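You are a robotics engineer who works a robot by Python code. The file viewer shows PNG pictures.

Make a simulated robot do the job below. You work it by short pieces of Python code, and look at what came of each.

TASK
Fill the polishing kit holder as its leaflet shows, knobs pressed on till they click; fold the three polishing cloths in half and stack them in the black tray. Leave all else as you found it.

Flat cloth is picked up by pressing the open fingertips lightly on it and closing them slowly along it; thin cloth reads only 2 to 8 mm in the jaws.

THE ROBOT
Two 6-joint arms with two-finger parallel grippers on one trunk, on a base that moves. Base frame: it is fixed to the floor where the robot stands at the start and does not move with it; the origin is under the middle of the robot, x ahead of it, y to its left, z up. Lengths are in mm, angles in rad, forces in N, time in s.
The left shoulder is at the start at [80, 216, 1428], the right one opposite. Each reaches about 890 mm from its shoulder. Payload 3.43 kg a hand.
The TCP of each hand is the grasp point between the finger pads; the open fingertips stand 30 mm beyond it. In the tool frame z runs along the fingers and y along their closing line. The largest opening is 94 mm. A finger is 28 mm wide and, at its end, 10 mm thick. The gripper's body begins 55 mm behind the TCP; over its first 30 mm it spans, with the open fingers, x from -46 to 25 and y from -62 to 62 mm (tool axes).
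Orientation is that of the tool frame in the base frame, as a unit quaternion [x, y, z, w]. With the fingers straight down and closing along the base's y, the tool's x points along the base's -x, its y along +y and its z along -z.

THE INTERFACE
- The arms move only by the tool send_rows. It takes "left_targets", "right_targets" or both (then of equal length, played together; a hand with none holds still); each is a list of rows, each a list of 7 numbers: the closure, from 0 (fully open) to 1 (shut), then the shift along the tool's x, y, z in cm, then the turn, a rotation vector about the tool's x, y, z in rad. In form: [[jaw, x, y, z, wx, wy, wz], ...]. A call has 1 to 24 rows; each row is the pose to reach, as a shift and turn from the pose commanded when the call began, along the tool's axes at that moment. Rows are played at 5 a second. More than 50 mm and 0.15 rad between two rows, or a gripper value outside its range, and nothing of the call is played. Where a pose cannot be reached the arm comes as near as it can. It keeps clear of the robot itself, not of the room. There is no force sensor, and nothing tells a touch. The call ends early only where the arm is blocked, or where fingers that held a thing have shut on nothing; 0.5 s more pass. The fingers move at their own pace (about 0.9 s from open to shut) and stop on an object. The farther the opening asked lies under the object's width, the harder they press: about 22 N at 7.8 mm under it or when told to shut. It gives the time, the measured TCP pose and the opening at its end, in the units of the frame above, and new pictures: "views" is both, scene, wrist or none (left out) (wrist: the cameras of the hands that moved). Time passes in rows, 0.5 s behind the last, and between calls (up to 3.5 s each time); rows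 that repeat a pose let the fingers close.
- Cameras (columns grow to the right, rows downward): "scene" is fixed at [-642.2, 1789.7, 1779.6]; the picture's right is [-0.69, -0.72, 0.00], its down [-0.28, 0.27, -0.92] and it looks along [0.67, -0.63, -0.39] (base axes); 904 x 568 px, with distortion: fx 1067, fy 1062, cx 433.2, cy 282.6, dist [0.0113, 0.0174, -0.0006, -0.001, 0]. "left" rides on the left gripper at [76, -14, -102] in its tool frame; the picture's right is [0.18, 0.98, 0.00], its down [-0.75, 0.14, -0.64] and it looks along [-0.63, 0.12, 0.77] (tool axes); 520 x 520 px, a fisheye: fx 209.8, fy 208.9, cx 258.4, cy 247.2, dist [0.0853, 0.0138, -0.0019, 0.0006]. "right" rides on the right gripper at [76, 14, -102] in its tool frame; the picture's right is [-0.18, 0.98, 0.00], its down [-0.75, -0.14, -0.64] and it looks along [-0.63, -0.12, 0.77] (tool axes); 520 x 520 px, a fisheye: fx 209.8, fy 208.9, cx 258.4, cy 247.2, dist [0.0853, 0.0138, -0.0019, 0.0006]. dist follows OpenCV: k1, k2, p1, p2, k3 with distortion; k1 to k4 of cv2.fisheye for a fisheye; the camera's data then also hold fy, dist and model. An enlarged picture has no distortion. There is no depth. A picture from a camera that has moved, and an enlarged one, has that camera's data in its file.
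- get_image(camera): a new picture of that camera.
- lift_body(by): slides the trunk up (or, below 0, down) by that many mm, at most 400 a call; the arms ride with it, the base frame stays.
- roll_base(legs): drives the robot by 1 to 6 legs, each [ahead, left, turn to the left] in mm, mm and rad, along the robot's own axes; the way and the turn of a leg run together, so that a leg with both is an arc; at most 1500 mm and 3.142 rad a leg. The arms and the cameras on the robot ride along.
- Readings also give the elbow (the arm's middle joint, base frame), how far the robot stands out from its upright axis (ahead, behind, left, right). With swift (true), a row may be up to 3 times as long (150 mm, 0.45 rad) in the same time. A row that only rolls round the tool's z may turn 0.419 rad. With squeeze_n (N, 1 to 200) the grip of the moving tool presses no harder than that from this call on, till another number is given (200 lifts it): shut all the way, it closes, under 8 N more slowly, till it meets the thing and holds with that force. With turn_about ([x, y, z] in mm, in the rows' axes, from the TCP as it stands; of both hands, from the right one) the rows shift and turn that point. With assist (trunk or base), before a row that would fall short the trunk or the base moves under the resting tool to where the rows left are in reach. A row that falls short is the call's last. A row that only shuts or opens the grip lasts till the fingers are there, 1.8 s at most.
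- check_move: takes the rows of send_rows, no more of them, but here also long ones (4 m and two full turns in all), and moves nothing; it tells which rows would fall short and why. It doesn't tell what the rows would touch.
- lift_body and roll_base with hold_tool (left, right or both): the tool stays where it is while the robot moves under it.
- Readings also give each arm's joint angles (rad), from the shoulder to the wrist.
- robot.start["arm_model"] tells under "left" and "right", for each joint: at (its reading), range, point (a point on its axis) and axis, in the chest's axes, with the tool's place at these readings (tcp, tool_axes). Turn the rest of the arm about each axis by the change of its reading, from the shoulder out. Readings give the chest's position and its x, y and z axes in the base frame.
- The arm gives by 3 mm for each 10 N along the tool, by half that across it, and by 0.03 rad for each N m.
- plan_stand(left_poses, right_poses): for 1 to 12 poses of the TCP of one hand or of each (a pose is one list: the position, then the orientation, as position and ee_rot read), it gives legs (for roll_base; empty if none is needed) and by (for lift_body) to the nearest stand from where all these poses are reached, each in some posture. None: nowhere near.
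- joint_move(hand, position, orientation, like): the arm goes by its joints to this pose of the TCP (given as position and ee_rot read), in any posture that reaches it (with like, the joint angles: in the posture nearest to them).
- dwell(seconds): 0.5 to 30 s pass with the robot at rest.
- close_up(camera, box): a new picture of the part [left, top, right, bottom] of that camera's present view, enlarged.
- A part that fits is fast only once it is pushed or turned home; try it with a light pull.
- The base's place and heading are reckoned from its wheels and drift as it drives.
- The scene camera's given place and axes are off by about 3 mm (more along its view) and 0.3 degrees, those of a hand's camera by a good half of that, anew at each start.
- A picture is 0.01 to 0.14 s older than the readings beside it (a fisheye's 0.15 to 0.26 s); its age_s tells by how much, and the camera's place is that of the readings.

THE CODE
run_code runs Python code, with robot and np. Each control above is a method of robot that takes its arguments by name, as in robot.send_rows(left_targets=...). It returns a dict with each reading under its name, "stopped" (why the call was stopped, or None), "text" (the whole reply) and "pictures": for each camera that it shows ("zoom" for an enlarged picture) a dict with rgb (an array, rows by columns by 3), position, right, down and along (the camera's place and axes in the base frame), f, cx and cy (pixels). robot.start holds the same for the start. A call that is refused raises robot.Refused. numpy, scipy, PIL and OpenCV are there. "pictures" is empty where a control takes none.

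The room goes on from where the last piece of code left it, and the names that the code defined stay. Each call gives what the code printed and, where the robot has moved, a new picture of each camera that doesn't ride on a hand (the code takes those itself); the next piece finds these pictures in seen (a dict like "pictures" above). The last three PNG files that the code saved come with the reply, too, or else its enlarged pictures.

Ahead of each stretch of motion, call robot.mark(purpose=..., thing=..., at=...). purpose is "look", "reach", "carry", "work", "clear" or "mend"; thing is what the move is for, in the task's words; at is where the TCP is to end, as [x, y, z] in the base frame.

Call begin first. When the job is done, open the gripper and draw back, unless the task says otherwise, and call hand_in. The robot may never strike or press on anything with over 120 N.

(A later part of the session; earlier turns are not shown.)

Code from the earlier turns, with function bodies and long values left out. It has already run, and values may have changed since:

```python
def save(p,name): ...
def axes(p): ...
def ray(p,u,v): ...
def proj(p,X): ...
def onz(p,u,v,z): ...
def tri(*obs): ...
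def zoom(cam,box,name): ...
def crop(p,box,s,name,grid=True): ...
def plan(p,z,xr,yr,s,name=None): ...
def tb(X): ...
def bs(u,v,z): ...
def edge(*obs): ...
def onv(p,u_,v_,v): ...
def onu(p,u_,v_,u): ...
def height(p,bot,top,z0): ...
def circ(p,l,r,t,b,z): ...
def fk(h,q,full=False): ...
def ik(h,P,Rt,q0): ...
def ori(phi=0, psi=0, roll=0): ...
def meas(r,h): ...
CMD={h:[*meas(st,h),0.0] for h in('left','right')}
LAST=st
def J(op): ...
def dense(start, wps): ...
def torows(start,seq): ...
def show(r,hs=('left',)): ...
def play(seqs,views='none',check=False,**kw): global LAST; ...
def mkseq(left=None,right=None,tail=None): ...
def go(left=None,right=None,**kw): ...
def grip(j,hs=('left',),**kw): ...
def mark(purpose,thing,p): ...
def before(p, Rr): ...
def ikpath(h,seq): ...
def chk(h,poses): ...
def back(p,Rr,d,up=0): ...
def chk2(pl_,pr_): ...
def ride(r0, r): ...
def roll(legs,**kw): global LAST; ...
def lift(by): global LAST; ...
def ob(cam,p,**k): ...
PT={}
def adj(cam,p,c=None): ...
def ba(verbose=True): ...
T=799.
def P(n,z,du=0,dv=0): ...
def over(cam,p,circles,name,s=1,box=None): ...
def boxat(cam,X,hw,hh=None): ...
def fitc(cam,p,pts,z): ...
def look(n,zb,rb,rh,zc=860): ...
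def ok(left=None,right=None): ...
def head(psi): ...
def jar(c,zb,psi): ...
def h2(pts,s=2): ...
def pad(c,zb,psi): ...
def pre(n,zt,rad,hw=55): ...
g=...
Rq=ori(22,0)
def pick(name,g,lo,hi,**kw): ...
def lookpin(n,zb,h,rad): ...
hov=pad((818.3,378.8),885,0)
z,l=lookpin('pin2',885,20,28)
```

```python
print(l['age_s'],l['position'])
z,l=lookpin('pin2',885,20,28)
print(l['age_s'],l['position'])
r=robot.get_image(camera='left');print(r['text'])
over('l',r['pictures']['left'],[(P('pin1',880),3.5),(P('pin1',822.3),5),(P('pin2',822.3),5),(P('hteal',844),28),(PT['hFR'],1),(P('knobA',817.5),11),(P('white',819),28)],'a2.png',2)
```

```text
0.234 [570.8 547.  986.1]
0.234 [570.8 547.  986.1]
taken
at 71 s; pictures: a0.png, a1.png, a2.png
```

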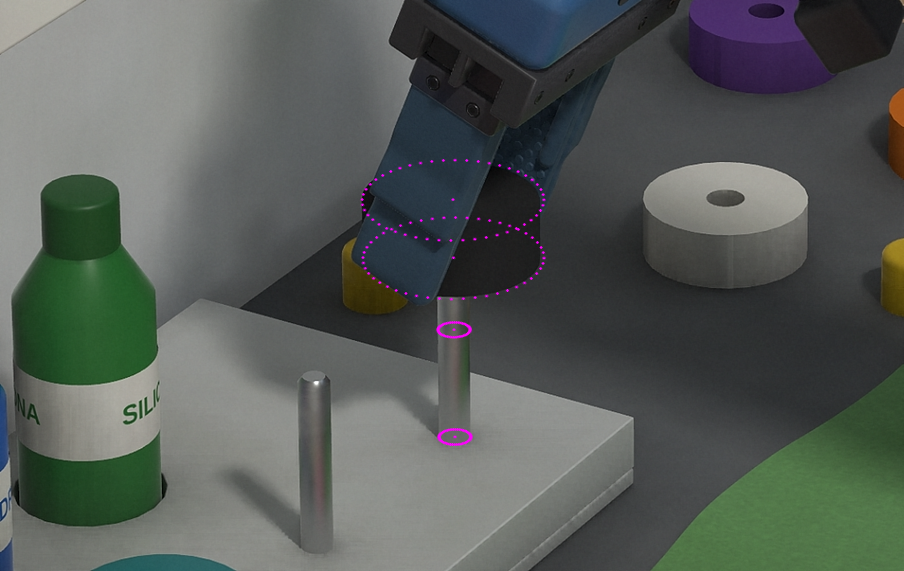

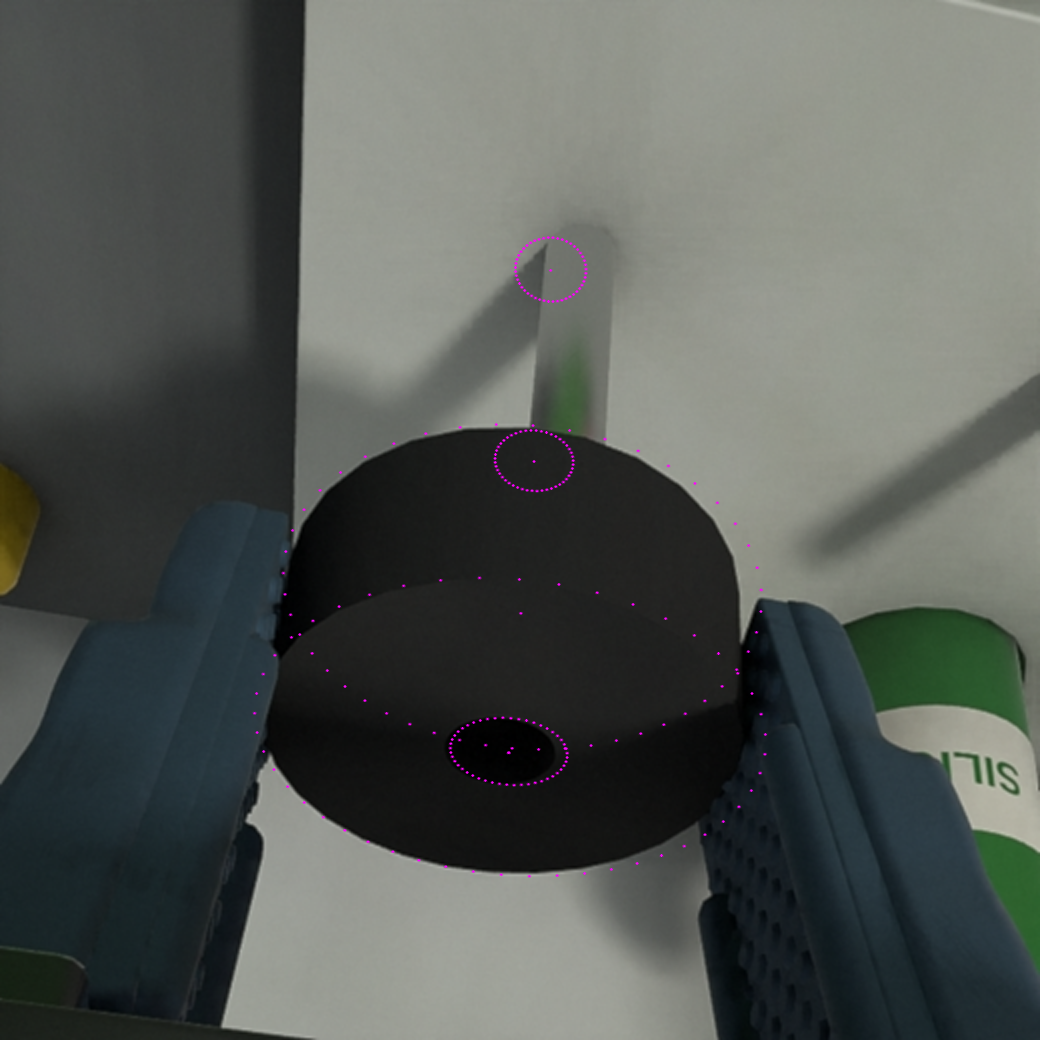

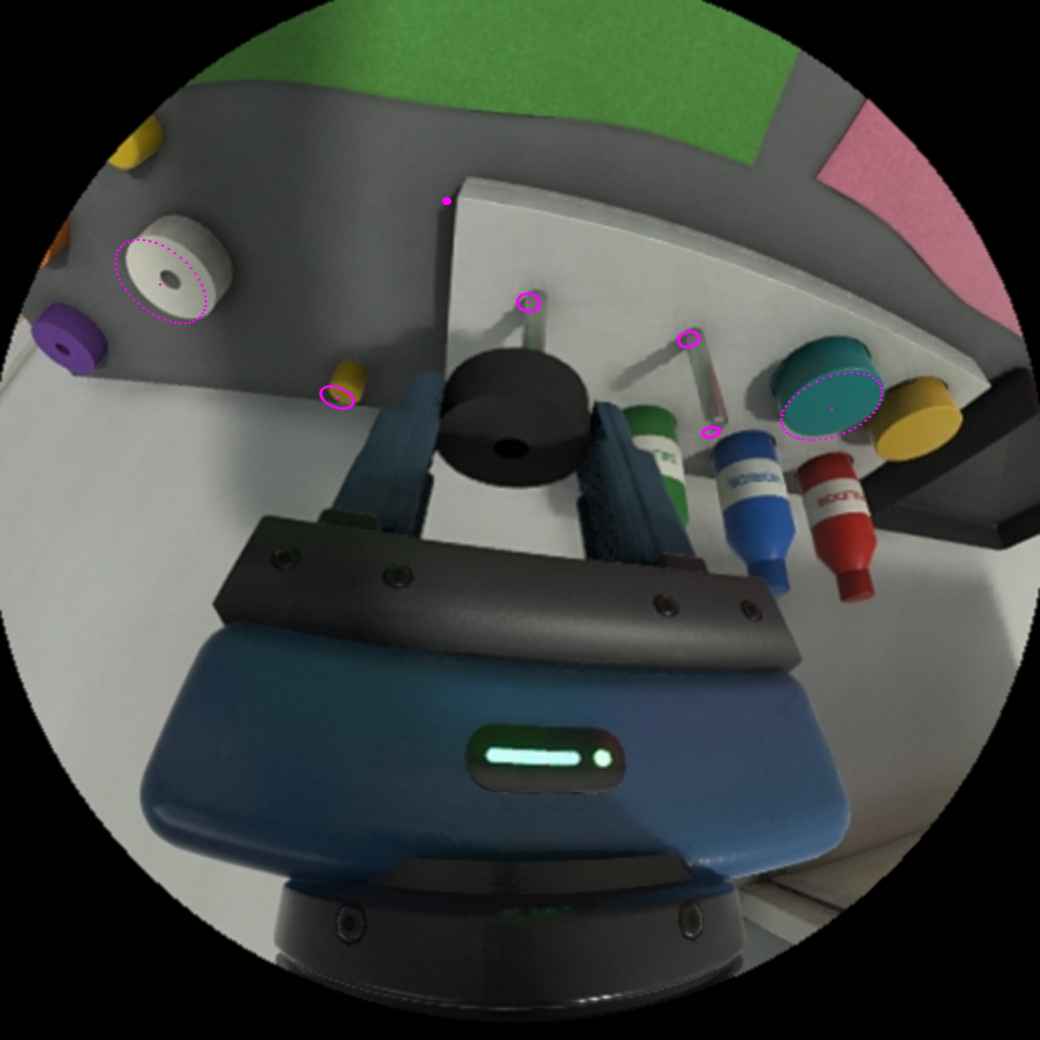

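```python
def settle():
    global LAST
    LAST=robot.dwell(seconds=0.5);return LAST
show(settle())
z,l=lookpin('pin2',885,20,28)
```

```text
left at [809.71 378.59 919.5 ] err [-0.39 -0.21 -0.5 ] rot err mrad [ 0.3 -0.2 -1.9] open 51.7 q [ 0.07  0.39  1.71  0.04 -1.72 -0.08] t 71.5 stopped: None
at 71 s; pictures: scene, a0.png, a1.png
```

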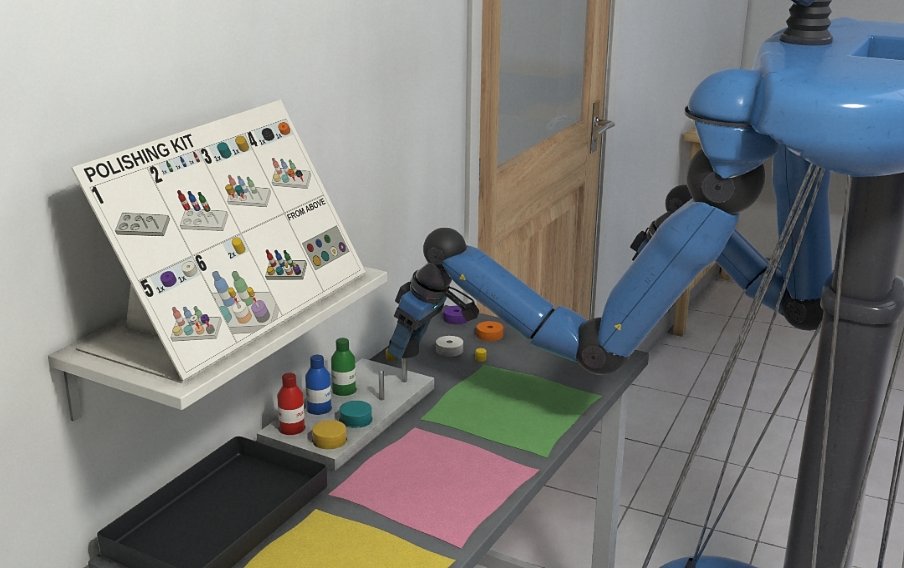

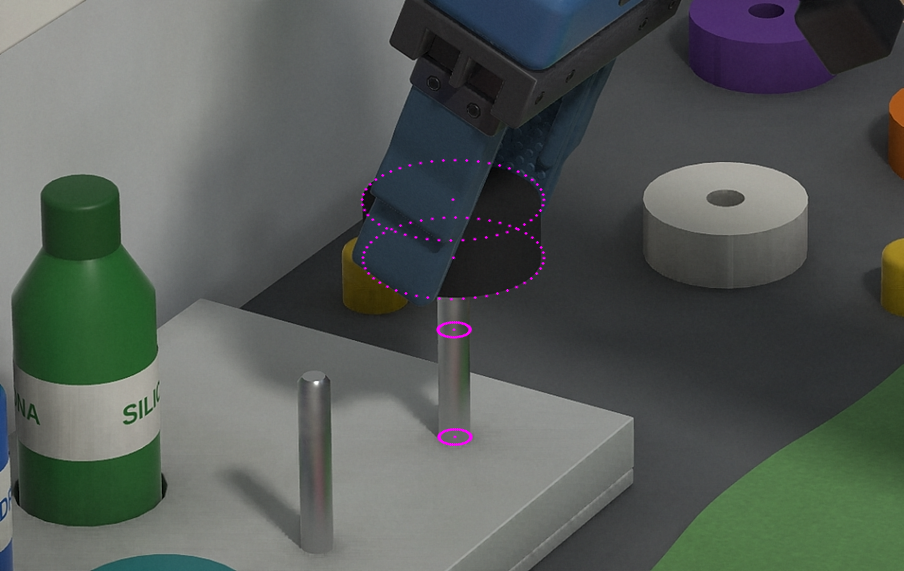

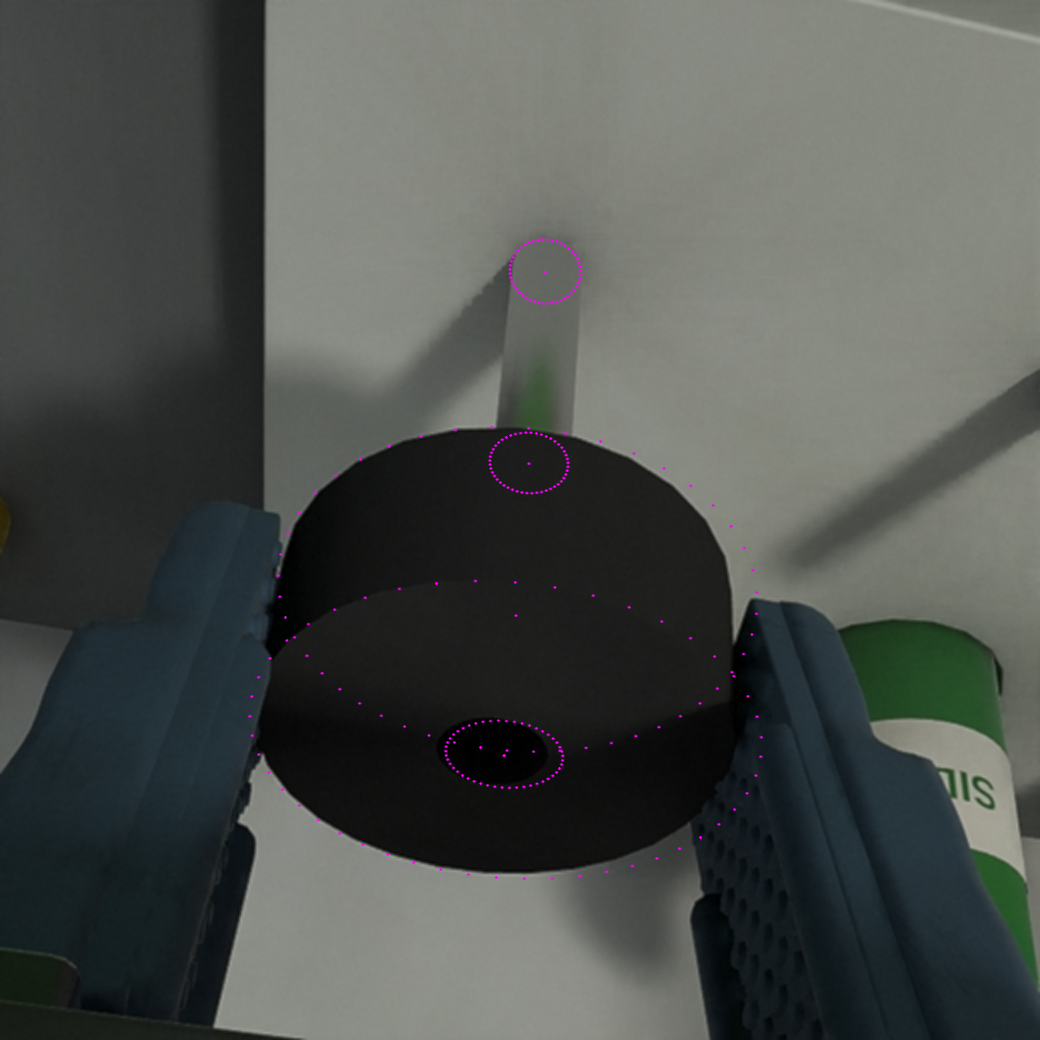

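```python
tg=hov+[0,1.3,0]
r=go(left=[dict(p=tg-[0,0,1.5],v=15,r=1),dict(p=tg-[0,0,14],v=25),dict(p=tg-[0,0,61.5],v=70)])
z=zoom('scene',boxat('scene',P('pin2',855),75,47),'a0.png')
l=zoom('left',boxat('left',P('pin2',850),75),'a1.png')
```

```text
left at [809.99 379.55 858.3 ] err [-0.11 -0.55 -0.2 ] rot err mrad [ 0.3 -0.2 -1.9] open 51.7 q [ 0.08  0.33  1.59  0.04 -1.54 -0.09] t 73.3 stopped: None
at 73 s; pictures: scene, a0.png, a1.png
```

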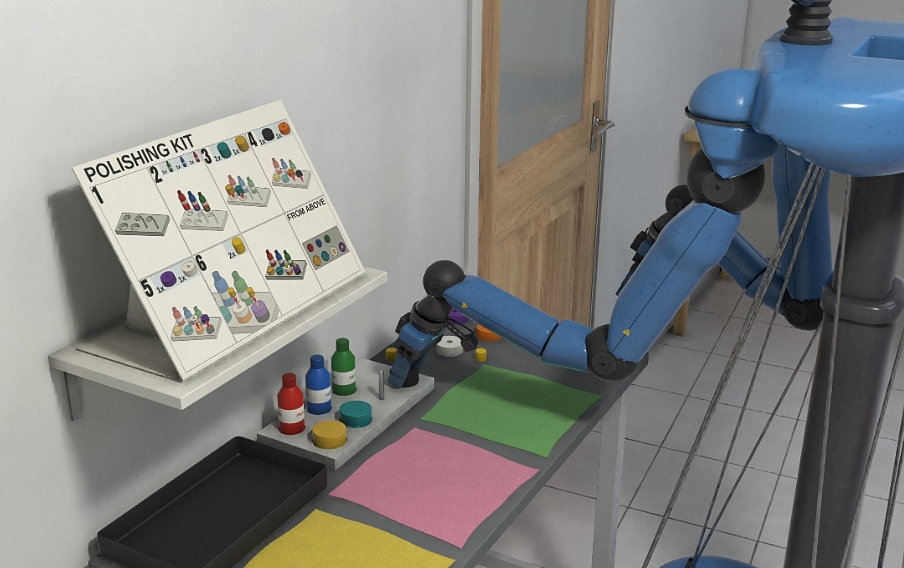

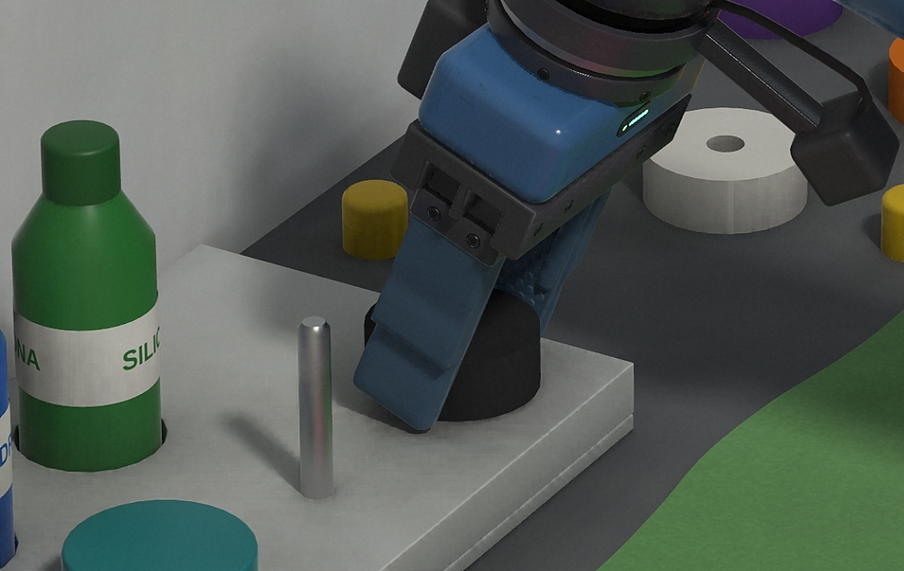

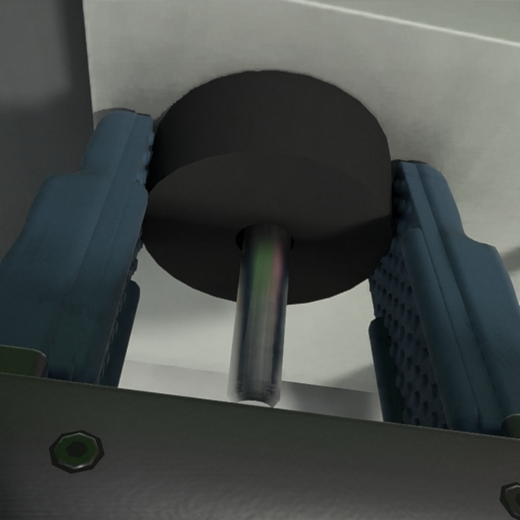

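```python
def leave(thing,nxt,n,psi,phi=22,op=66,opn=70,zt=819,rad=28,g=None,up=928):
    c0=CMD['left'][0].copy();g=pad(PT[n],T,psi) if g is None else g
    top=np.array([c0[0]-8,c0[1],up+12])
    WP=[dict(p=top,j=J(op),v=150,r=22),dict(p=g+[0,0,70],R=ori(phi,psi),j=J(opn),v=220,r=30),dict(p=g+[0,0,32],v=110)]
    if not ok(WP): return None
    mark('clear',thing,top)
    grip(J(op))
    mark('reach',nxt,g)
    go(left=WP);settle()
    return g
g=leave('black pad','orange pad','orange',-28)
z,l=pre('orange',819,28)
```

```text
left at [809.97 379.45 858.  ] err [-0.13 -0.65 -0.5 ] rot err mrad [ 1.   1.7 -3.8] open 65.7 q [ 0.08  0.34  1.59  0.04 -1.54 -0.09] t 74.1 stopped: None
left at [784.17  80.5  865.9 ] err [ 0.11 -0.45 -0.1 ] rot err mrad [-5.1  1.9  1.7] open 68.7 q [-0.47  0.43  1.47  0.02 -1.51 -0.03] t 77.1 stopped: None
at 78 s; pictures: scene, a1.png, a2.png
```

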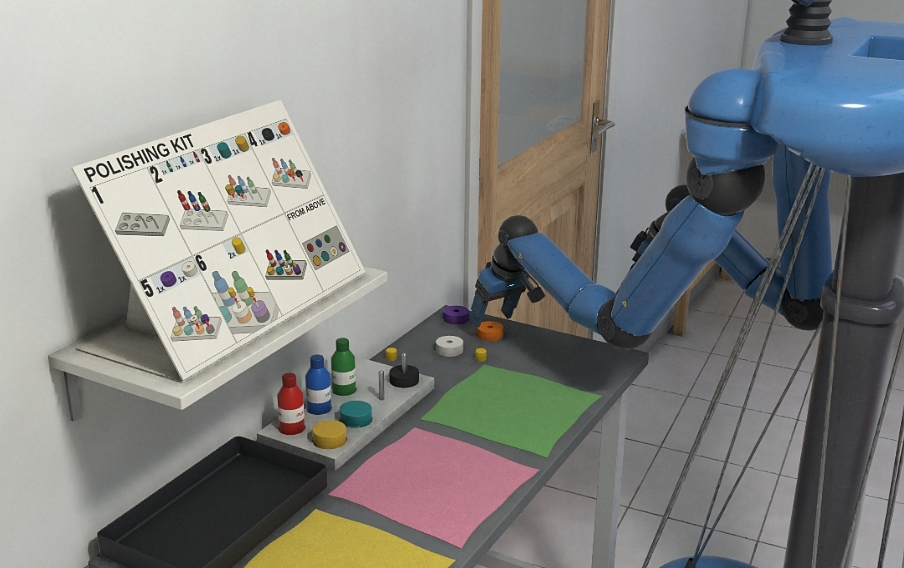

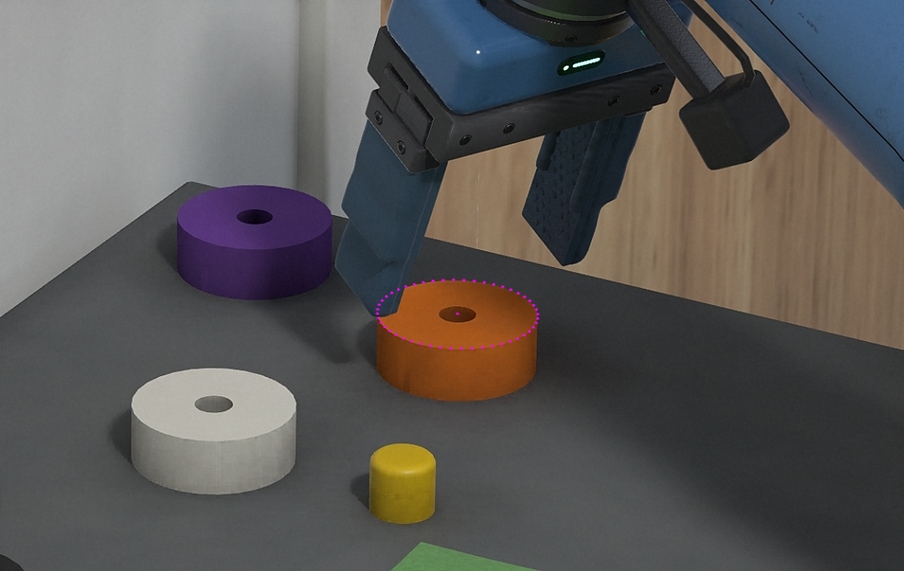

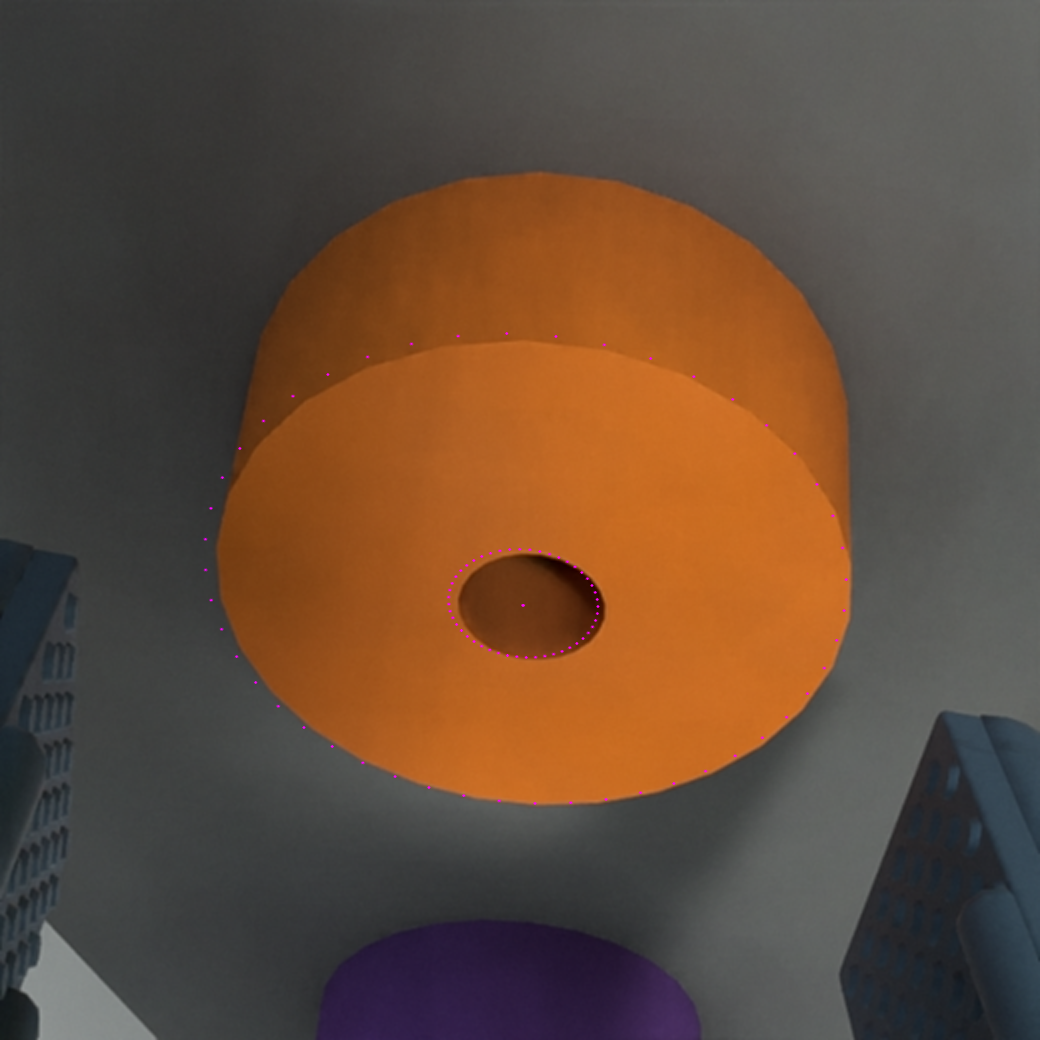

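```python
def pickpad(name,g):
    mark('reach',name,g)
    r=go(left=[dict(p=g,v=70)])
    if np.abs(meas(r,'left')[0]-CMD['left'][0]).max()>2.2: return False
    r=grip(J(50.5))
    return 49<r['left_opening']<56
g=g+1.6*CMD['left'][1][:,1]
if pickpad('orange pad',g):
    hov=pad((818.3,460.2),885,0)
    mark('carry','orange pad',pad((818.3,460.2),822.5,0))
    r=go(left=[dict(p=g+[0,40,100],v=160,r=60),dict(p=hov+[0,0,12],R=Rq,v=220,r=12),dict(p=hov,v=50)]);show(settle())
    z,l=lookpin('pin1',885,20,28)
```

```text
left at [784.31  81.71 833.7 ] err [-0.5  -0.66 -0.3 ] rot err mrad [-5.1  1.9  1.7] open 68.7 q [-0.47  0.41  1.4   0.02 -1.42 -0.03] t 78.6 stopped: None
left at [784.29  82.34 833.8 ] err [-0.52 -0.03 -0.2 ] rot err mrad [-5.1  1.9  1.7] open 51.2 q [-0.47  0.41  1.4   0.02 -1.42 -0.03] t 79.7 stopped: None
left at [809.59 459.88 919.6 ] err [-0.51 -0.32 -0.4 ] rot err mrad [ 2.5  1.5 -1.4] open 50.8 q [ 0.24  0.42  1.66  0.1  -1.71 -0.23] t 82.9 stopped: None
left at [809.78 459.82 919.9 ] err [-0.32 -0.38 -0.1 ] rot err mrad [ 2.5  1.5 -1.4] open 50.8 q [ 0.24  0.42  1.66  0.1  -1.71 -0.23] t 83.4 stopped: None
at 83 s; pictures: scene, a0.png, a1.png
```

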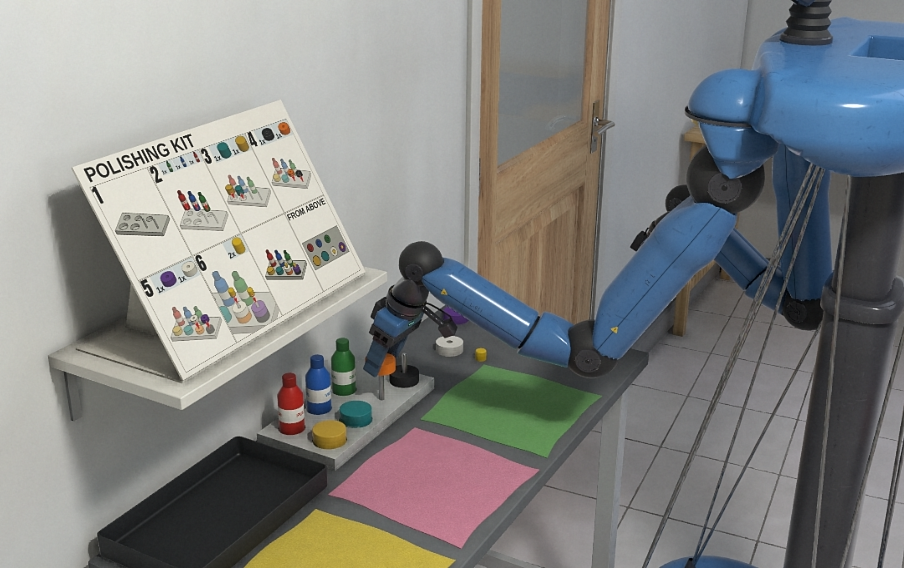

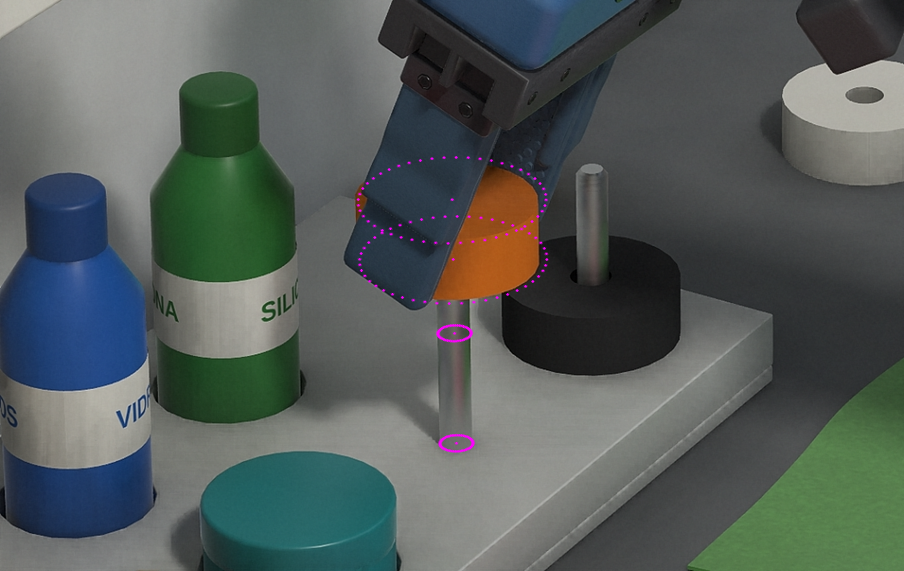

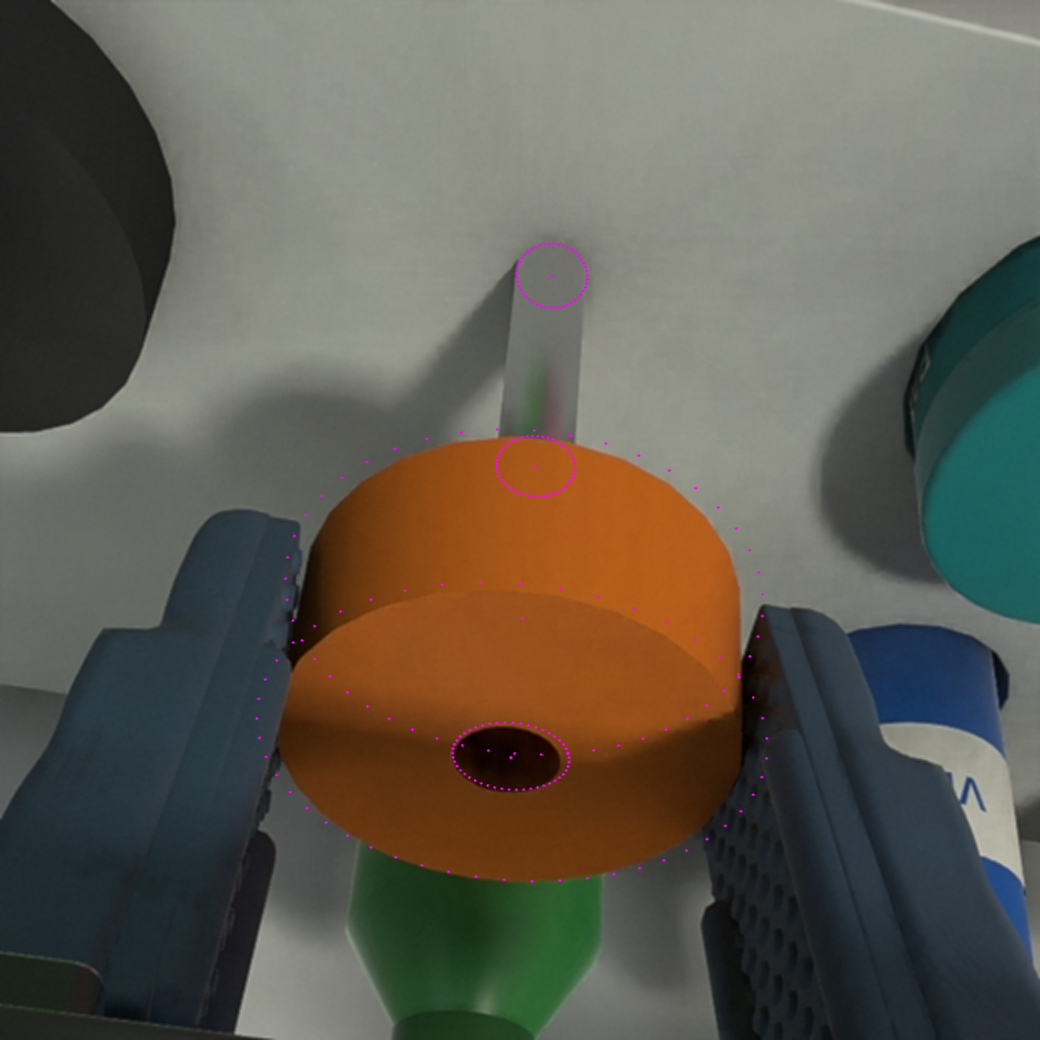

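```python
tg=hov+[-1.1,0.3,0]
r=go(left=[dict(p=tg-[0,0,1.5],v=15,r=1),dict(p=tg-[0,0,14],v=25),dict(p=tg-[0,0,61],v=70)])
l=zoom('left',boxat('left',P('pin1',850),75),'a1.png')
```

```text
left at [809.02 459.73 858.4 ] err [ 0.02 -0.77 -0.6 ] rot err mrad [ 2.5  1.5 -1.4] open 50.8 q [ 0.24  0.37  1.54  0.09 -1.54 -0.25] t 85.3 stopped: None
at 85 s; pictures: scene, a1.png
```

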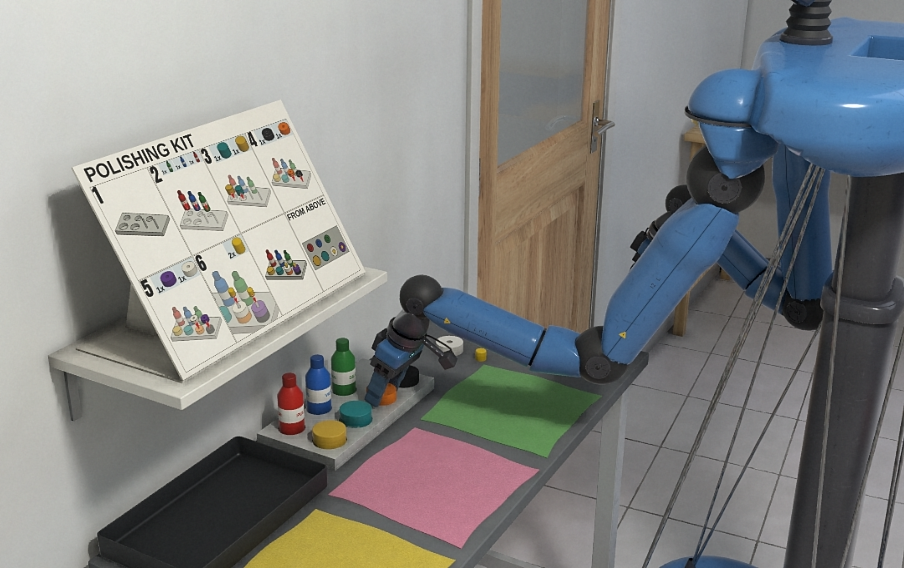

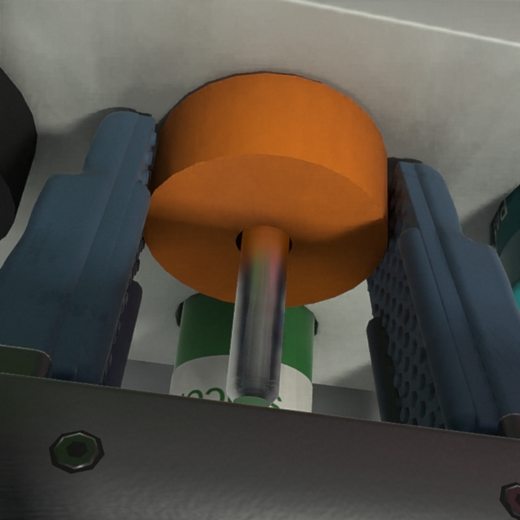

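```python
g=leave('orange pad','purple pad','purple',-26,op=63)
if g is not None: z,l=pre('purple',819,28)
```

```text
left at [809.15 459.8  859.1 ] err [ 0.15 -0.7   0.1 ] rot err mrad [ 2.5  1.5 -1.4] open 62.8 q [ 0.24  0.37  1.54  0.09 -1.54 -0.25] t 86.0 stopped: None
left at [884.1   43.83 865.9 ] err [-0.24 -0.77 -0.1 ] rot err mrad [ 2.5 -0.7 -1.1] open 68.9 q [-0.46  0.79  0.84  0.   -1.25 -0.01] t 89.4 stopped: None
at 90 s; pictures: scene, a1.png, a2.png
```

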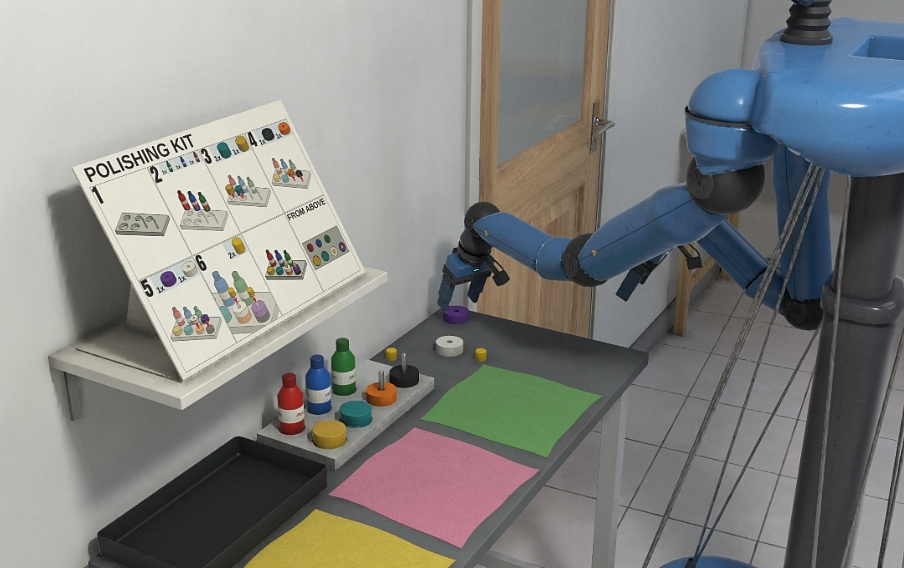

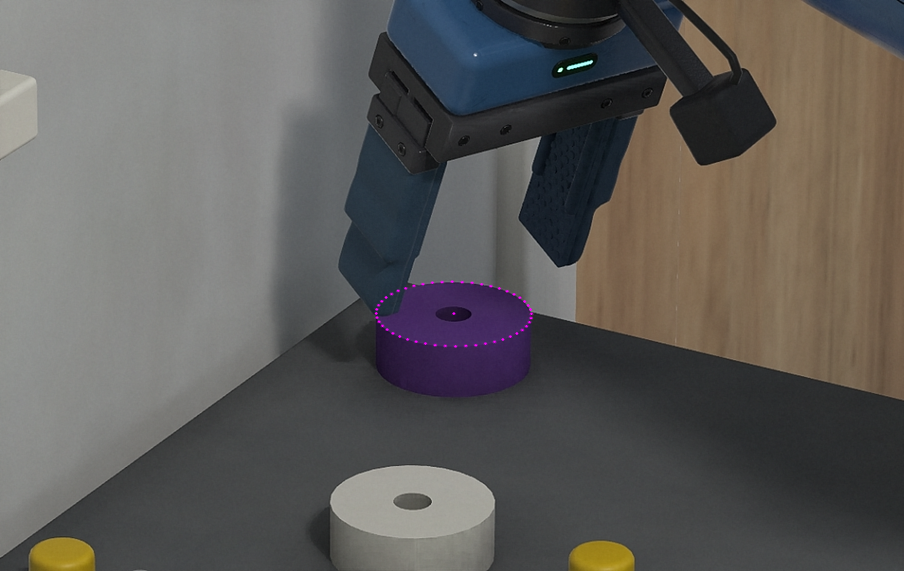

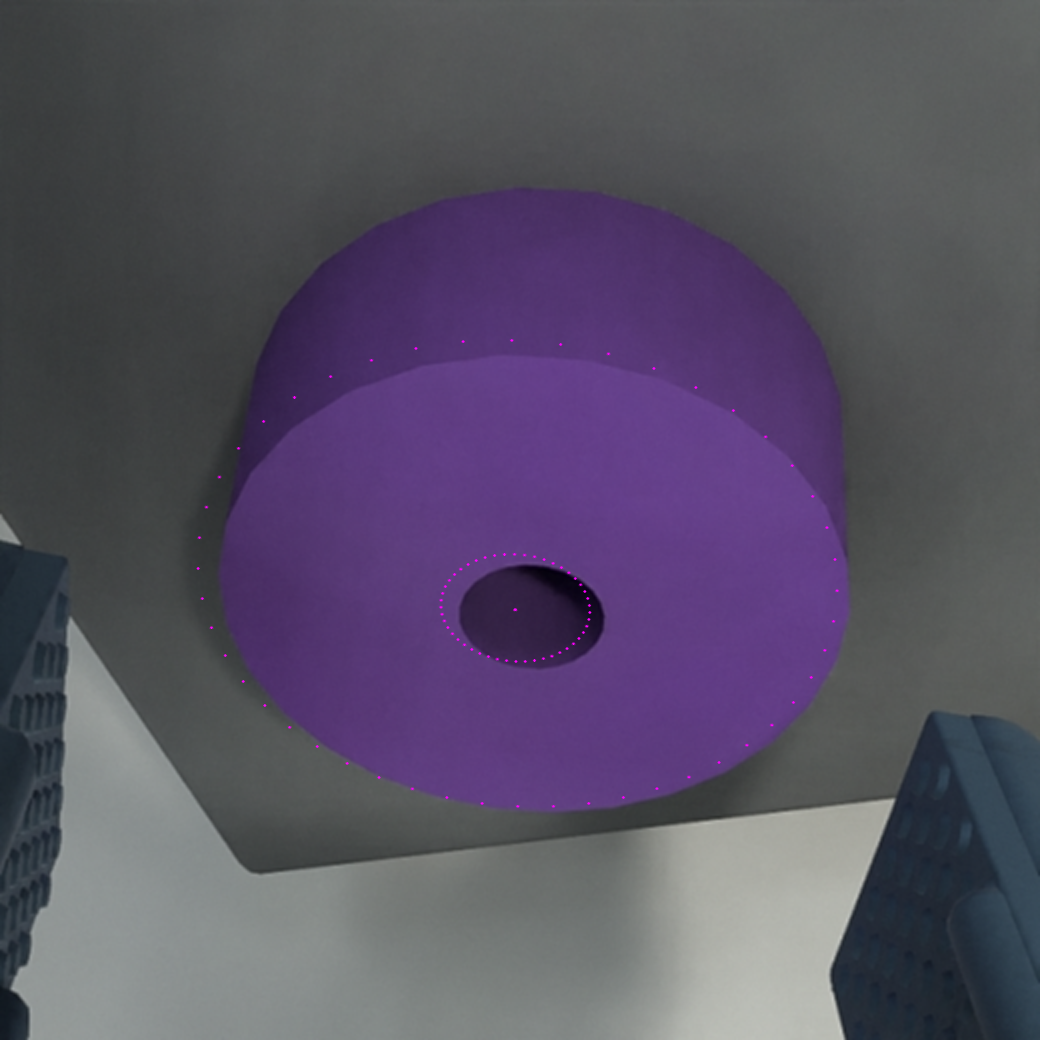

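```python
g=g+2.6*CMD['left'][1][:,1]+1.3*head(-26)
if pickpad('purple pad',g):
    hov=pad((818.0,380.1),885,0)
    mark('carry','purple pad',pad((818.0,380.1),842.5,0))
    r=go(left=[dict(p=g+[-15,40,100],v=160,r=60),dict(p=hov+[0,0,12],R=Rq,v=220,r=12),dict(p=hov,v=50)]);show(settle())
    z,l=lookpin('pin2',885,20,28)
```

```text
left at [886.72  45.67 834.3 ] err [ 0.08 -0.69  0.3 ] rot err mrad [ 2.5 -0.7 -1.1] open 68.9 q [-0.46  0.82  0.69  0.   -1.12 -0.01] t 90.8 stopped: None
left at [886.54  46.14 833.8 ] err [-0.1  -0.23 -0.2 ] rot err mrad [ 2.5 -0.7 -1.1] open 51.9 q [-0.46  0.81  0.69  0.   -1.12 -0.01] t 91.6 stopped: None
left at [809.38 379.93 919.4 ] err [-0.42 -0.17 -0.6 ] rot err mrad [ 1.3  3.7 -3.7] open 50.8 q [ 0.08  0.39  1.71  0.04 -1.72 -0.09] t 94.4 stopped: None
left at [809.32 379.74 919.6 ] err [-0.48 -0.36 -0.4 ] rot err mrad [ 1.3  3.7 -3.7] open 50.8 q [ 0.08  0.39  1.71  0.04 -1.72 -0.09] t 94.9 stopped: None
at 95 s; pictures: scene, a0.png, a1.png
```

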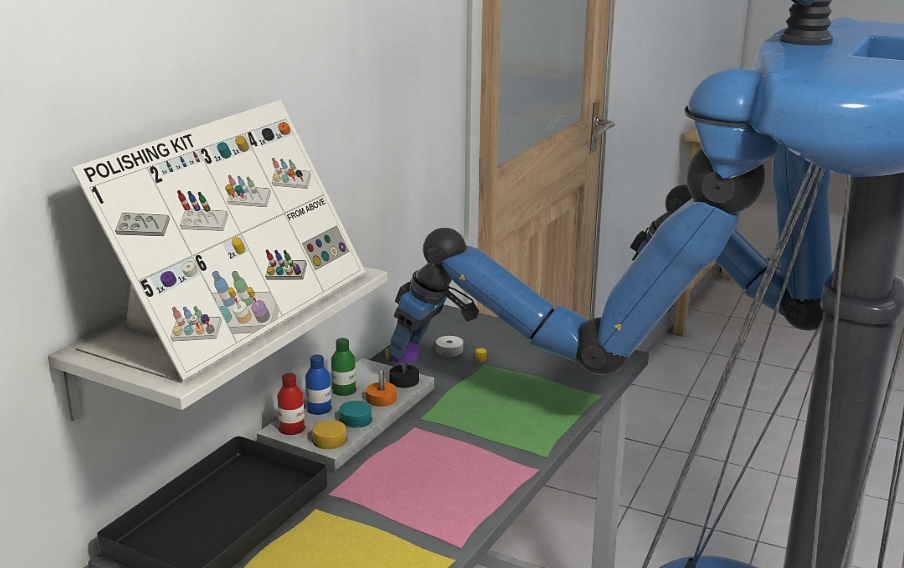

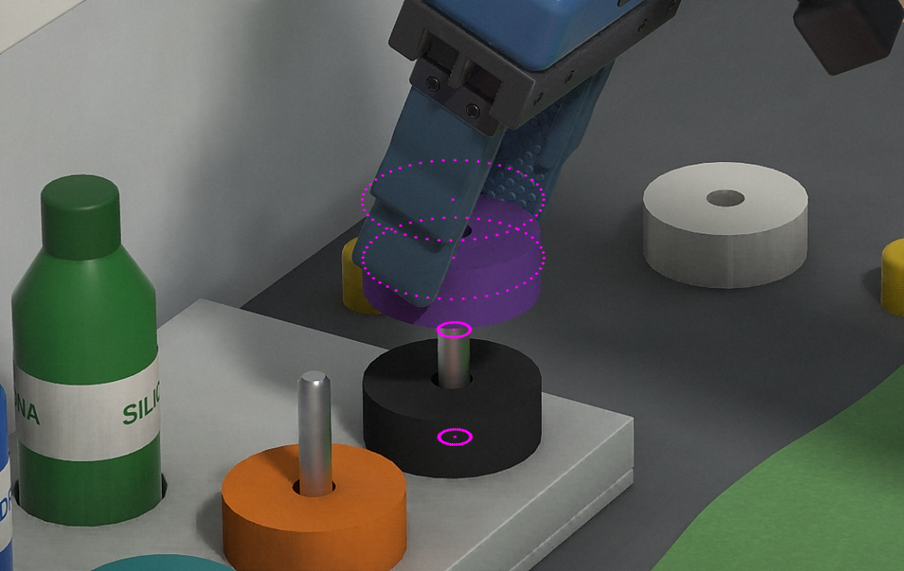

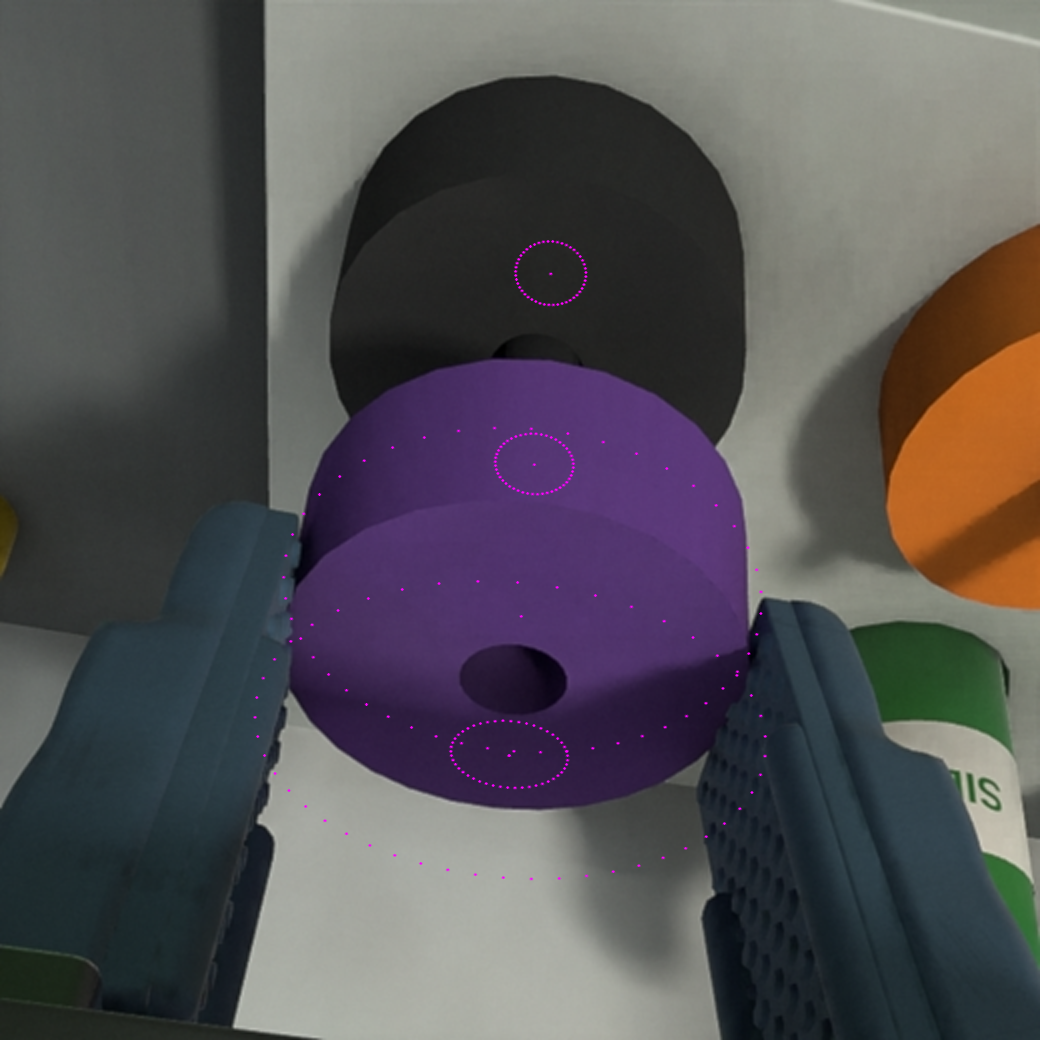

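```python
z,l=lookpin('pin2',875,20,28)
```

```text
at 95 s; pictures: a0.png, a1.png
```

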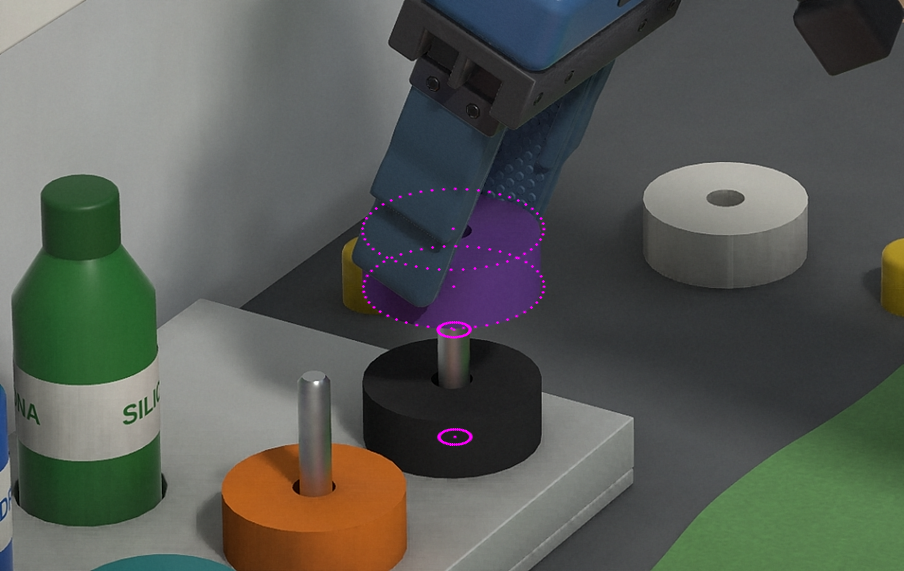

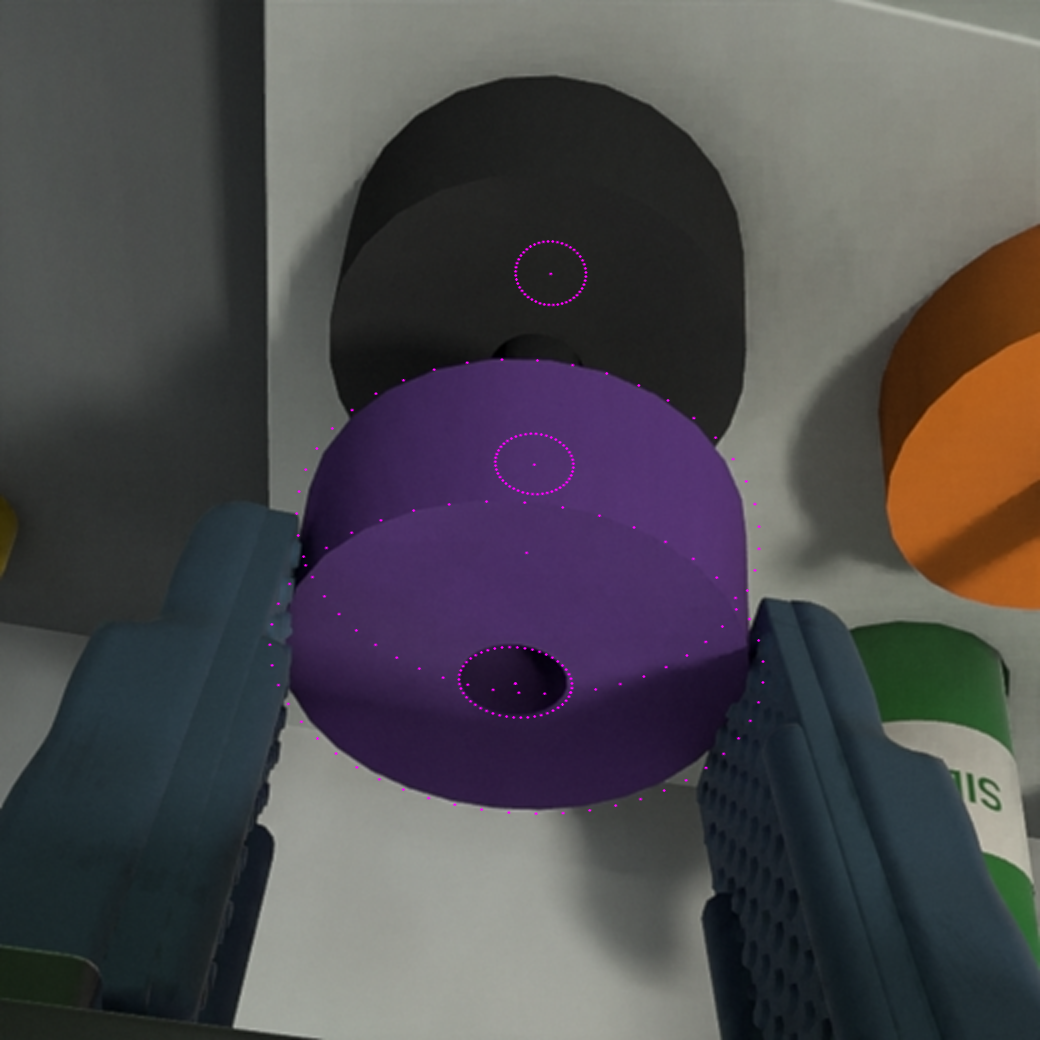

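```python
r=go(left=[dict(p=hov+[0,.2,-31.5],v=50)])
l=zoom('left',boxat('left',P('pin2',860),75),'a0.png')
if np.abs(meas(r,'left')[0]-CMD['left'][0]).max()<1.8:
    g=leave('purple pad','white pad','white',-16,op=66)
    if g is not None: z,l=pre('white',819,28)
```

```text
left at [810.17 379.81 888.4 ] err [ 0.37 -0.49 -0.1 ] rot err mrad [ 1.3  3.7 -3.7] open 50.8 q [ 0.08  0.36  1.65  0.04 -1.63 -0.09] t 96.0 stopped: None
left at [810.3  379.87 888.  ] err [ 0.5  -0.43 -0.5 ] rot err mrad [ 1.6  3.6 -5.7] open 65.9 q [ 0.08  0.36  1.65  0.04 -1.63 -0.09] t 96.8 stopped: None
left at [822.05 183.51 865.9 ] err [-0.38 -0.43 -0.1 ] rot err mrad [-0.8 -4.5  3.5] open 68.9 q [-0.29  0.42  1.48  0.   -1.52 -0.01] t 99.1 stopped: None
at 100 s; pictures: scene, a0.png, a1.png, a2.png
```

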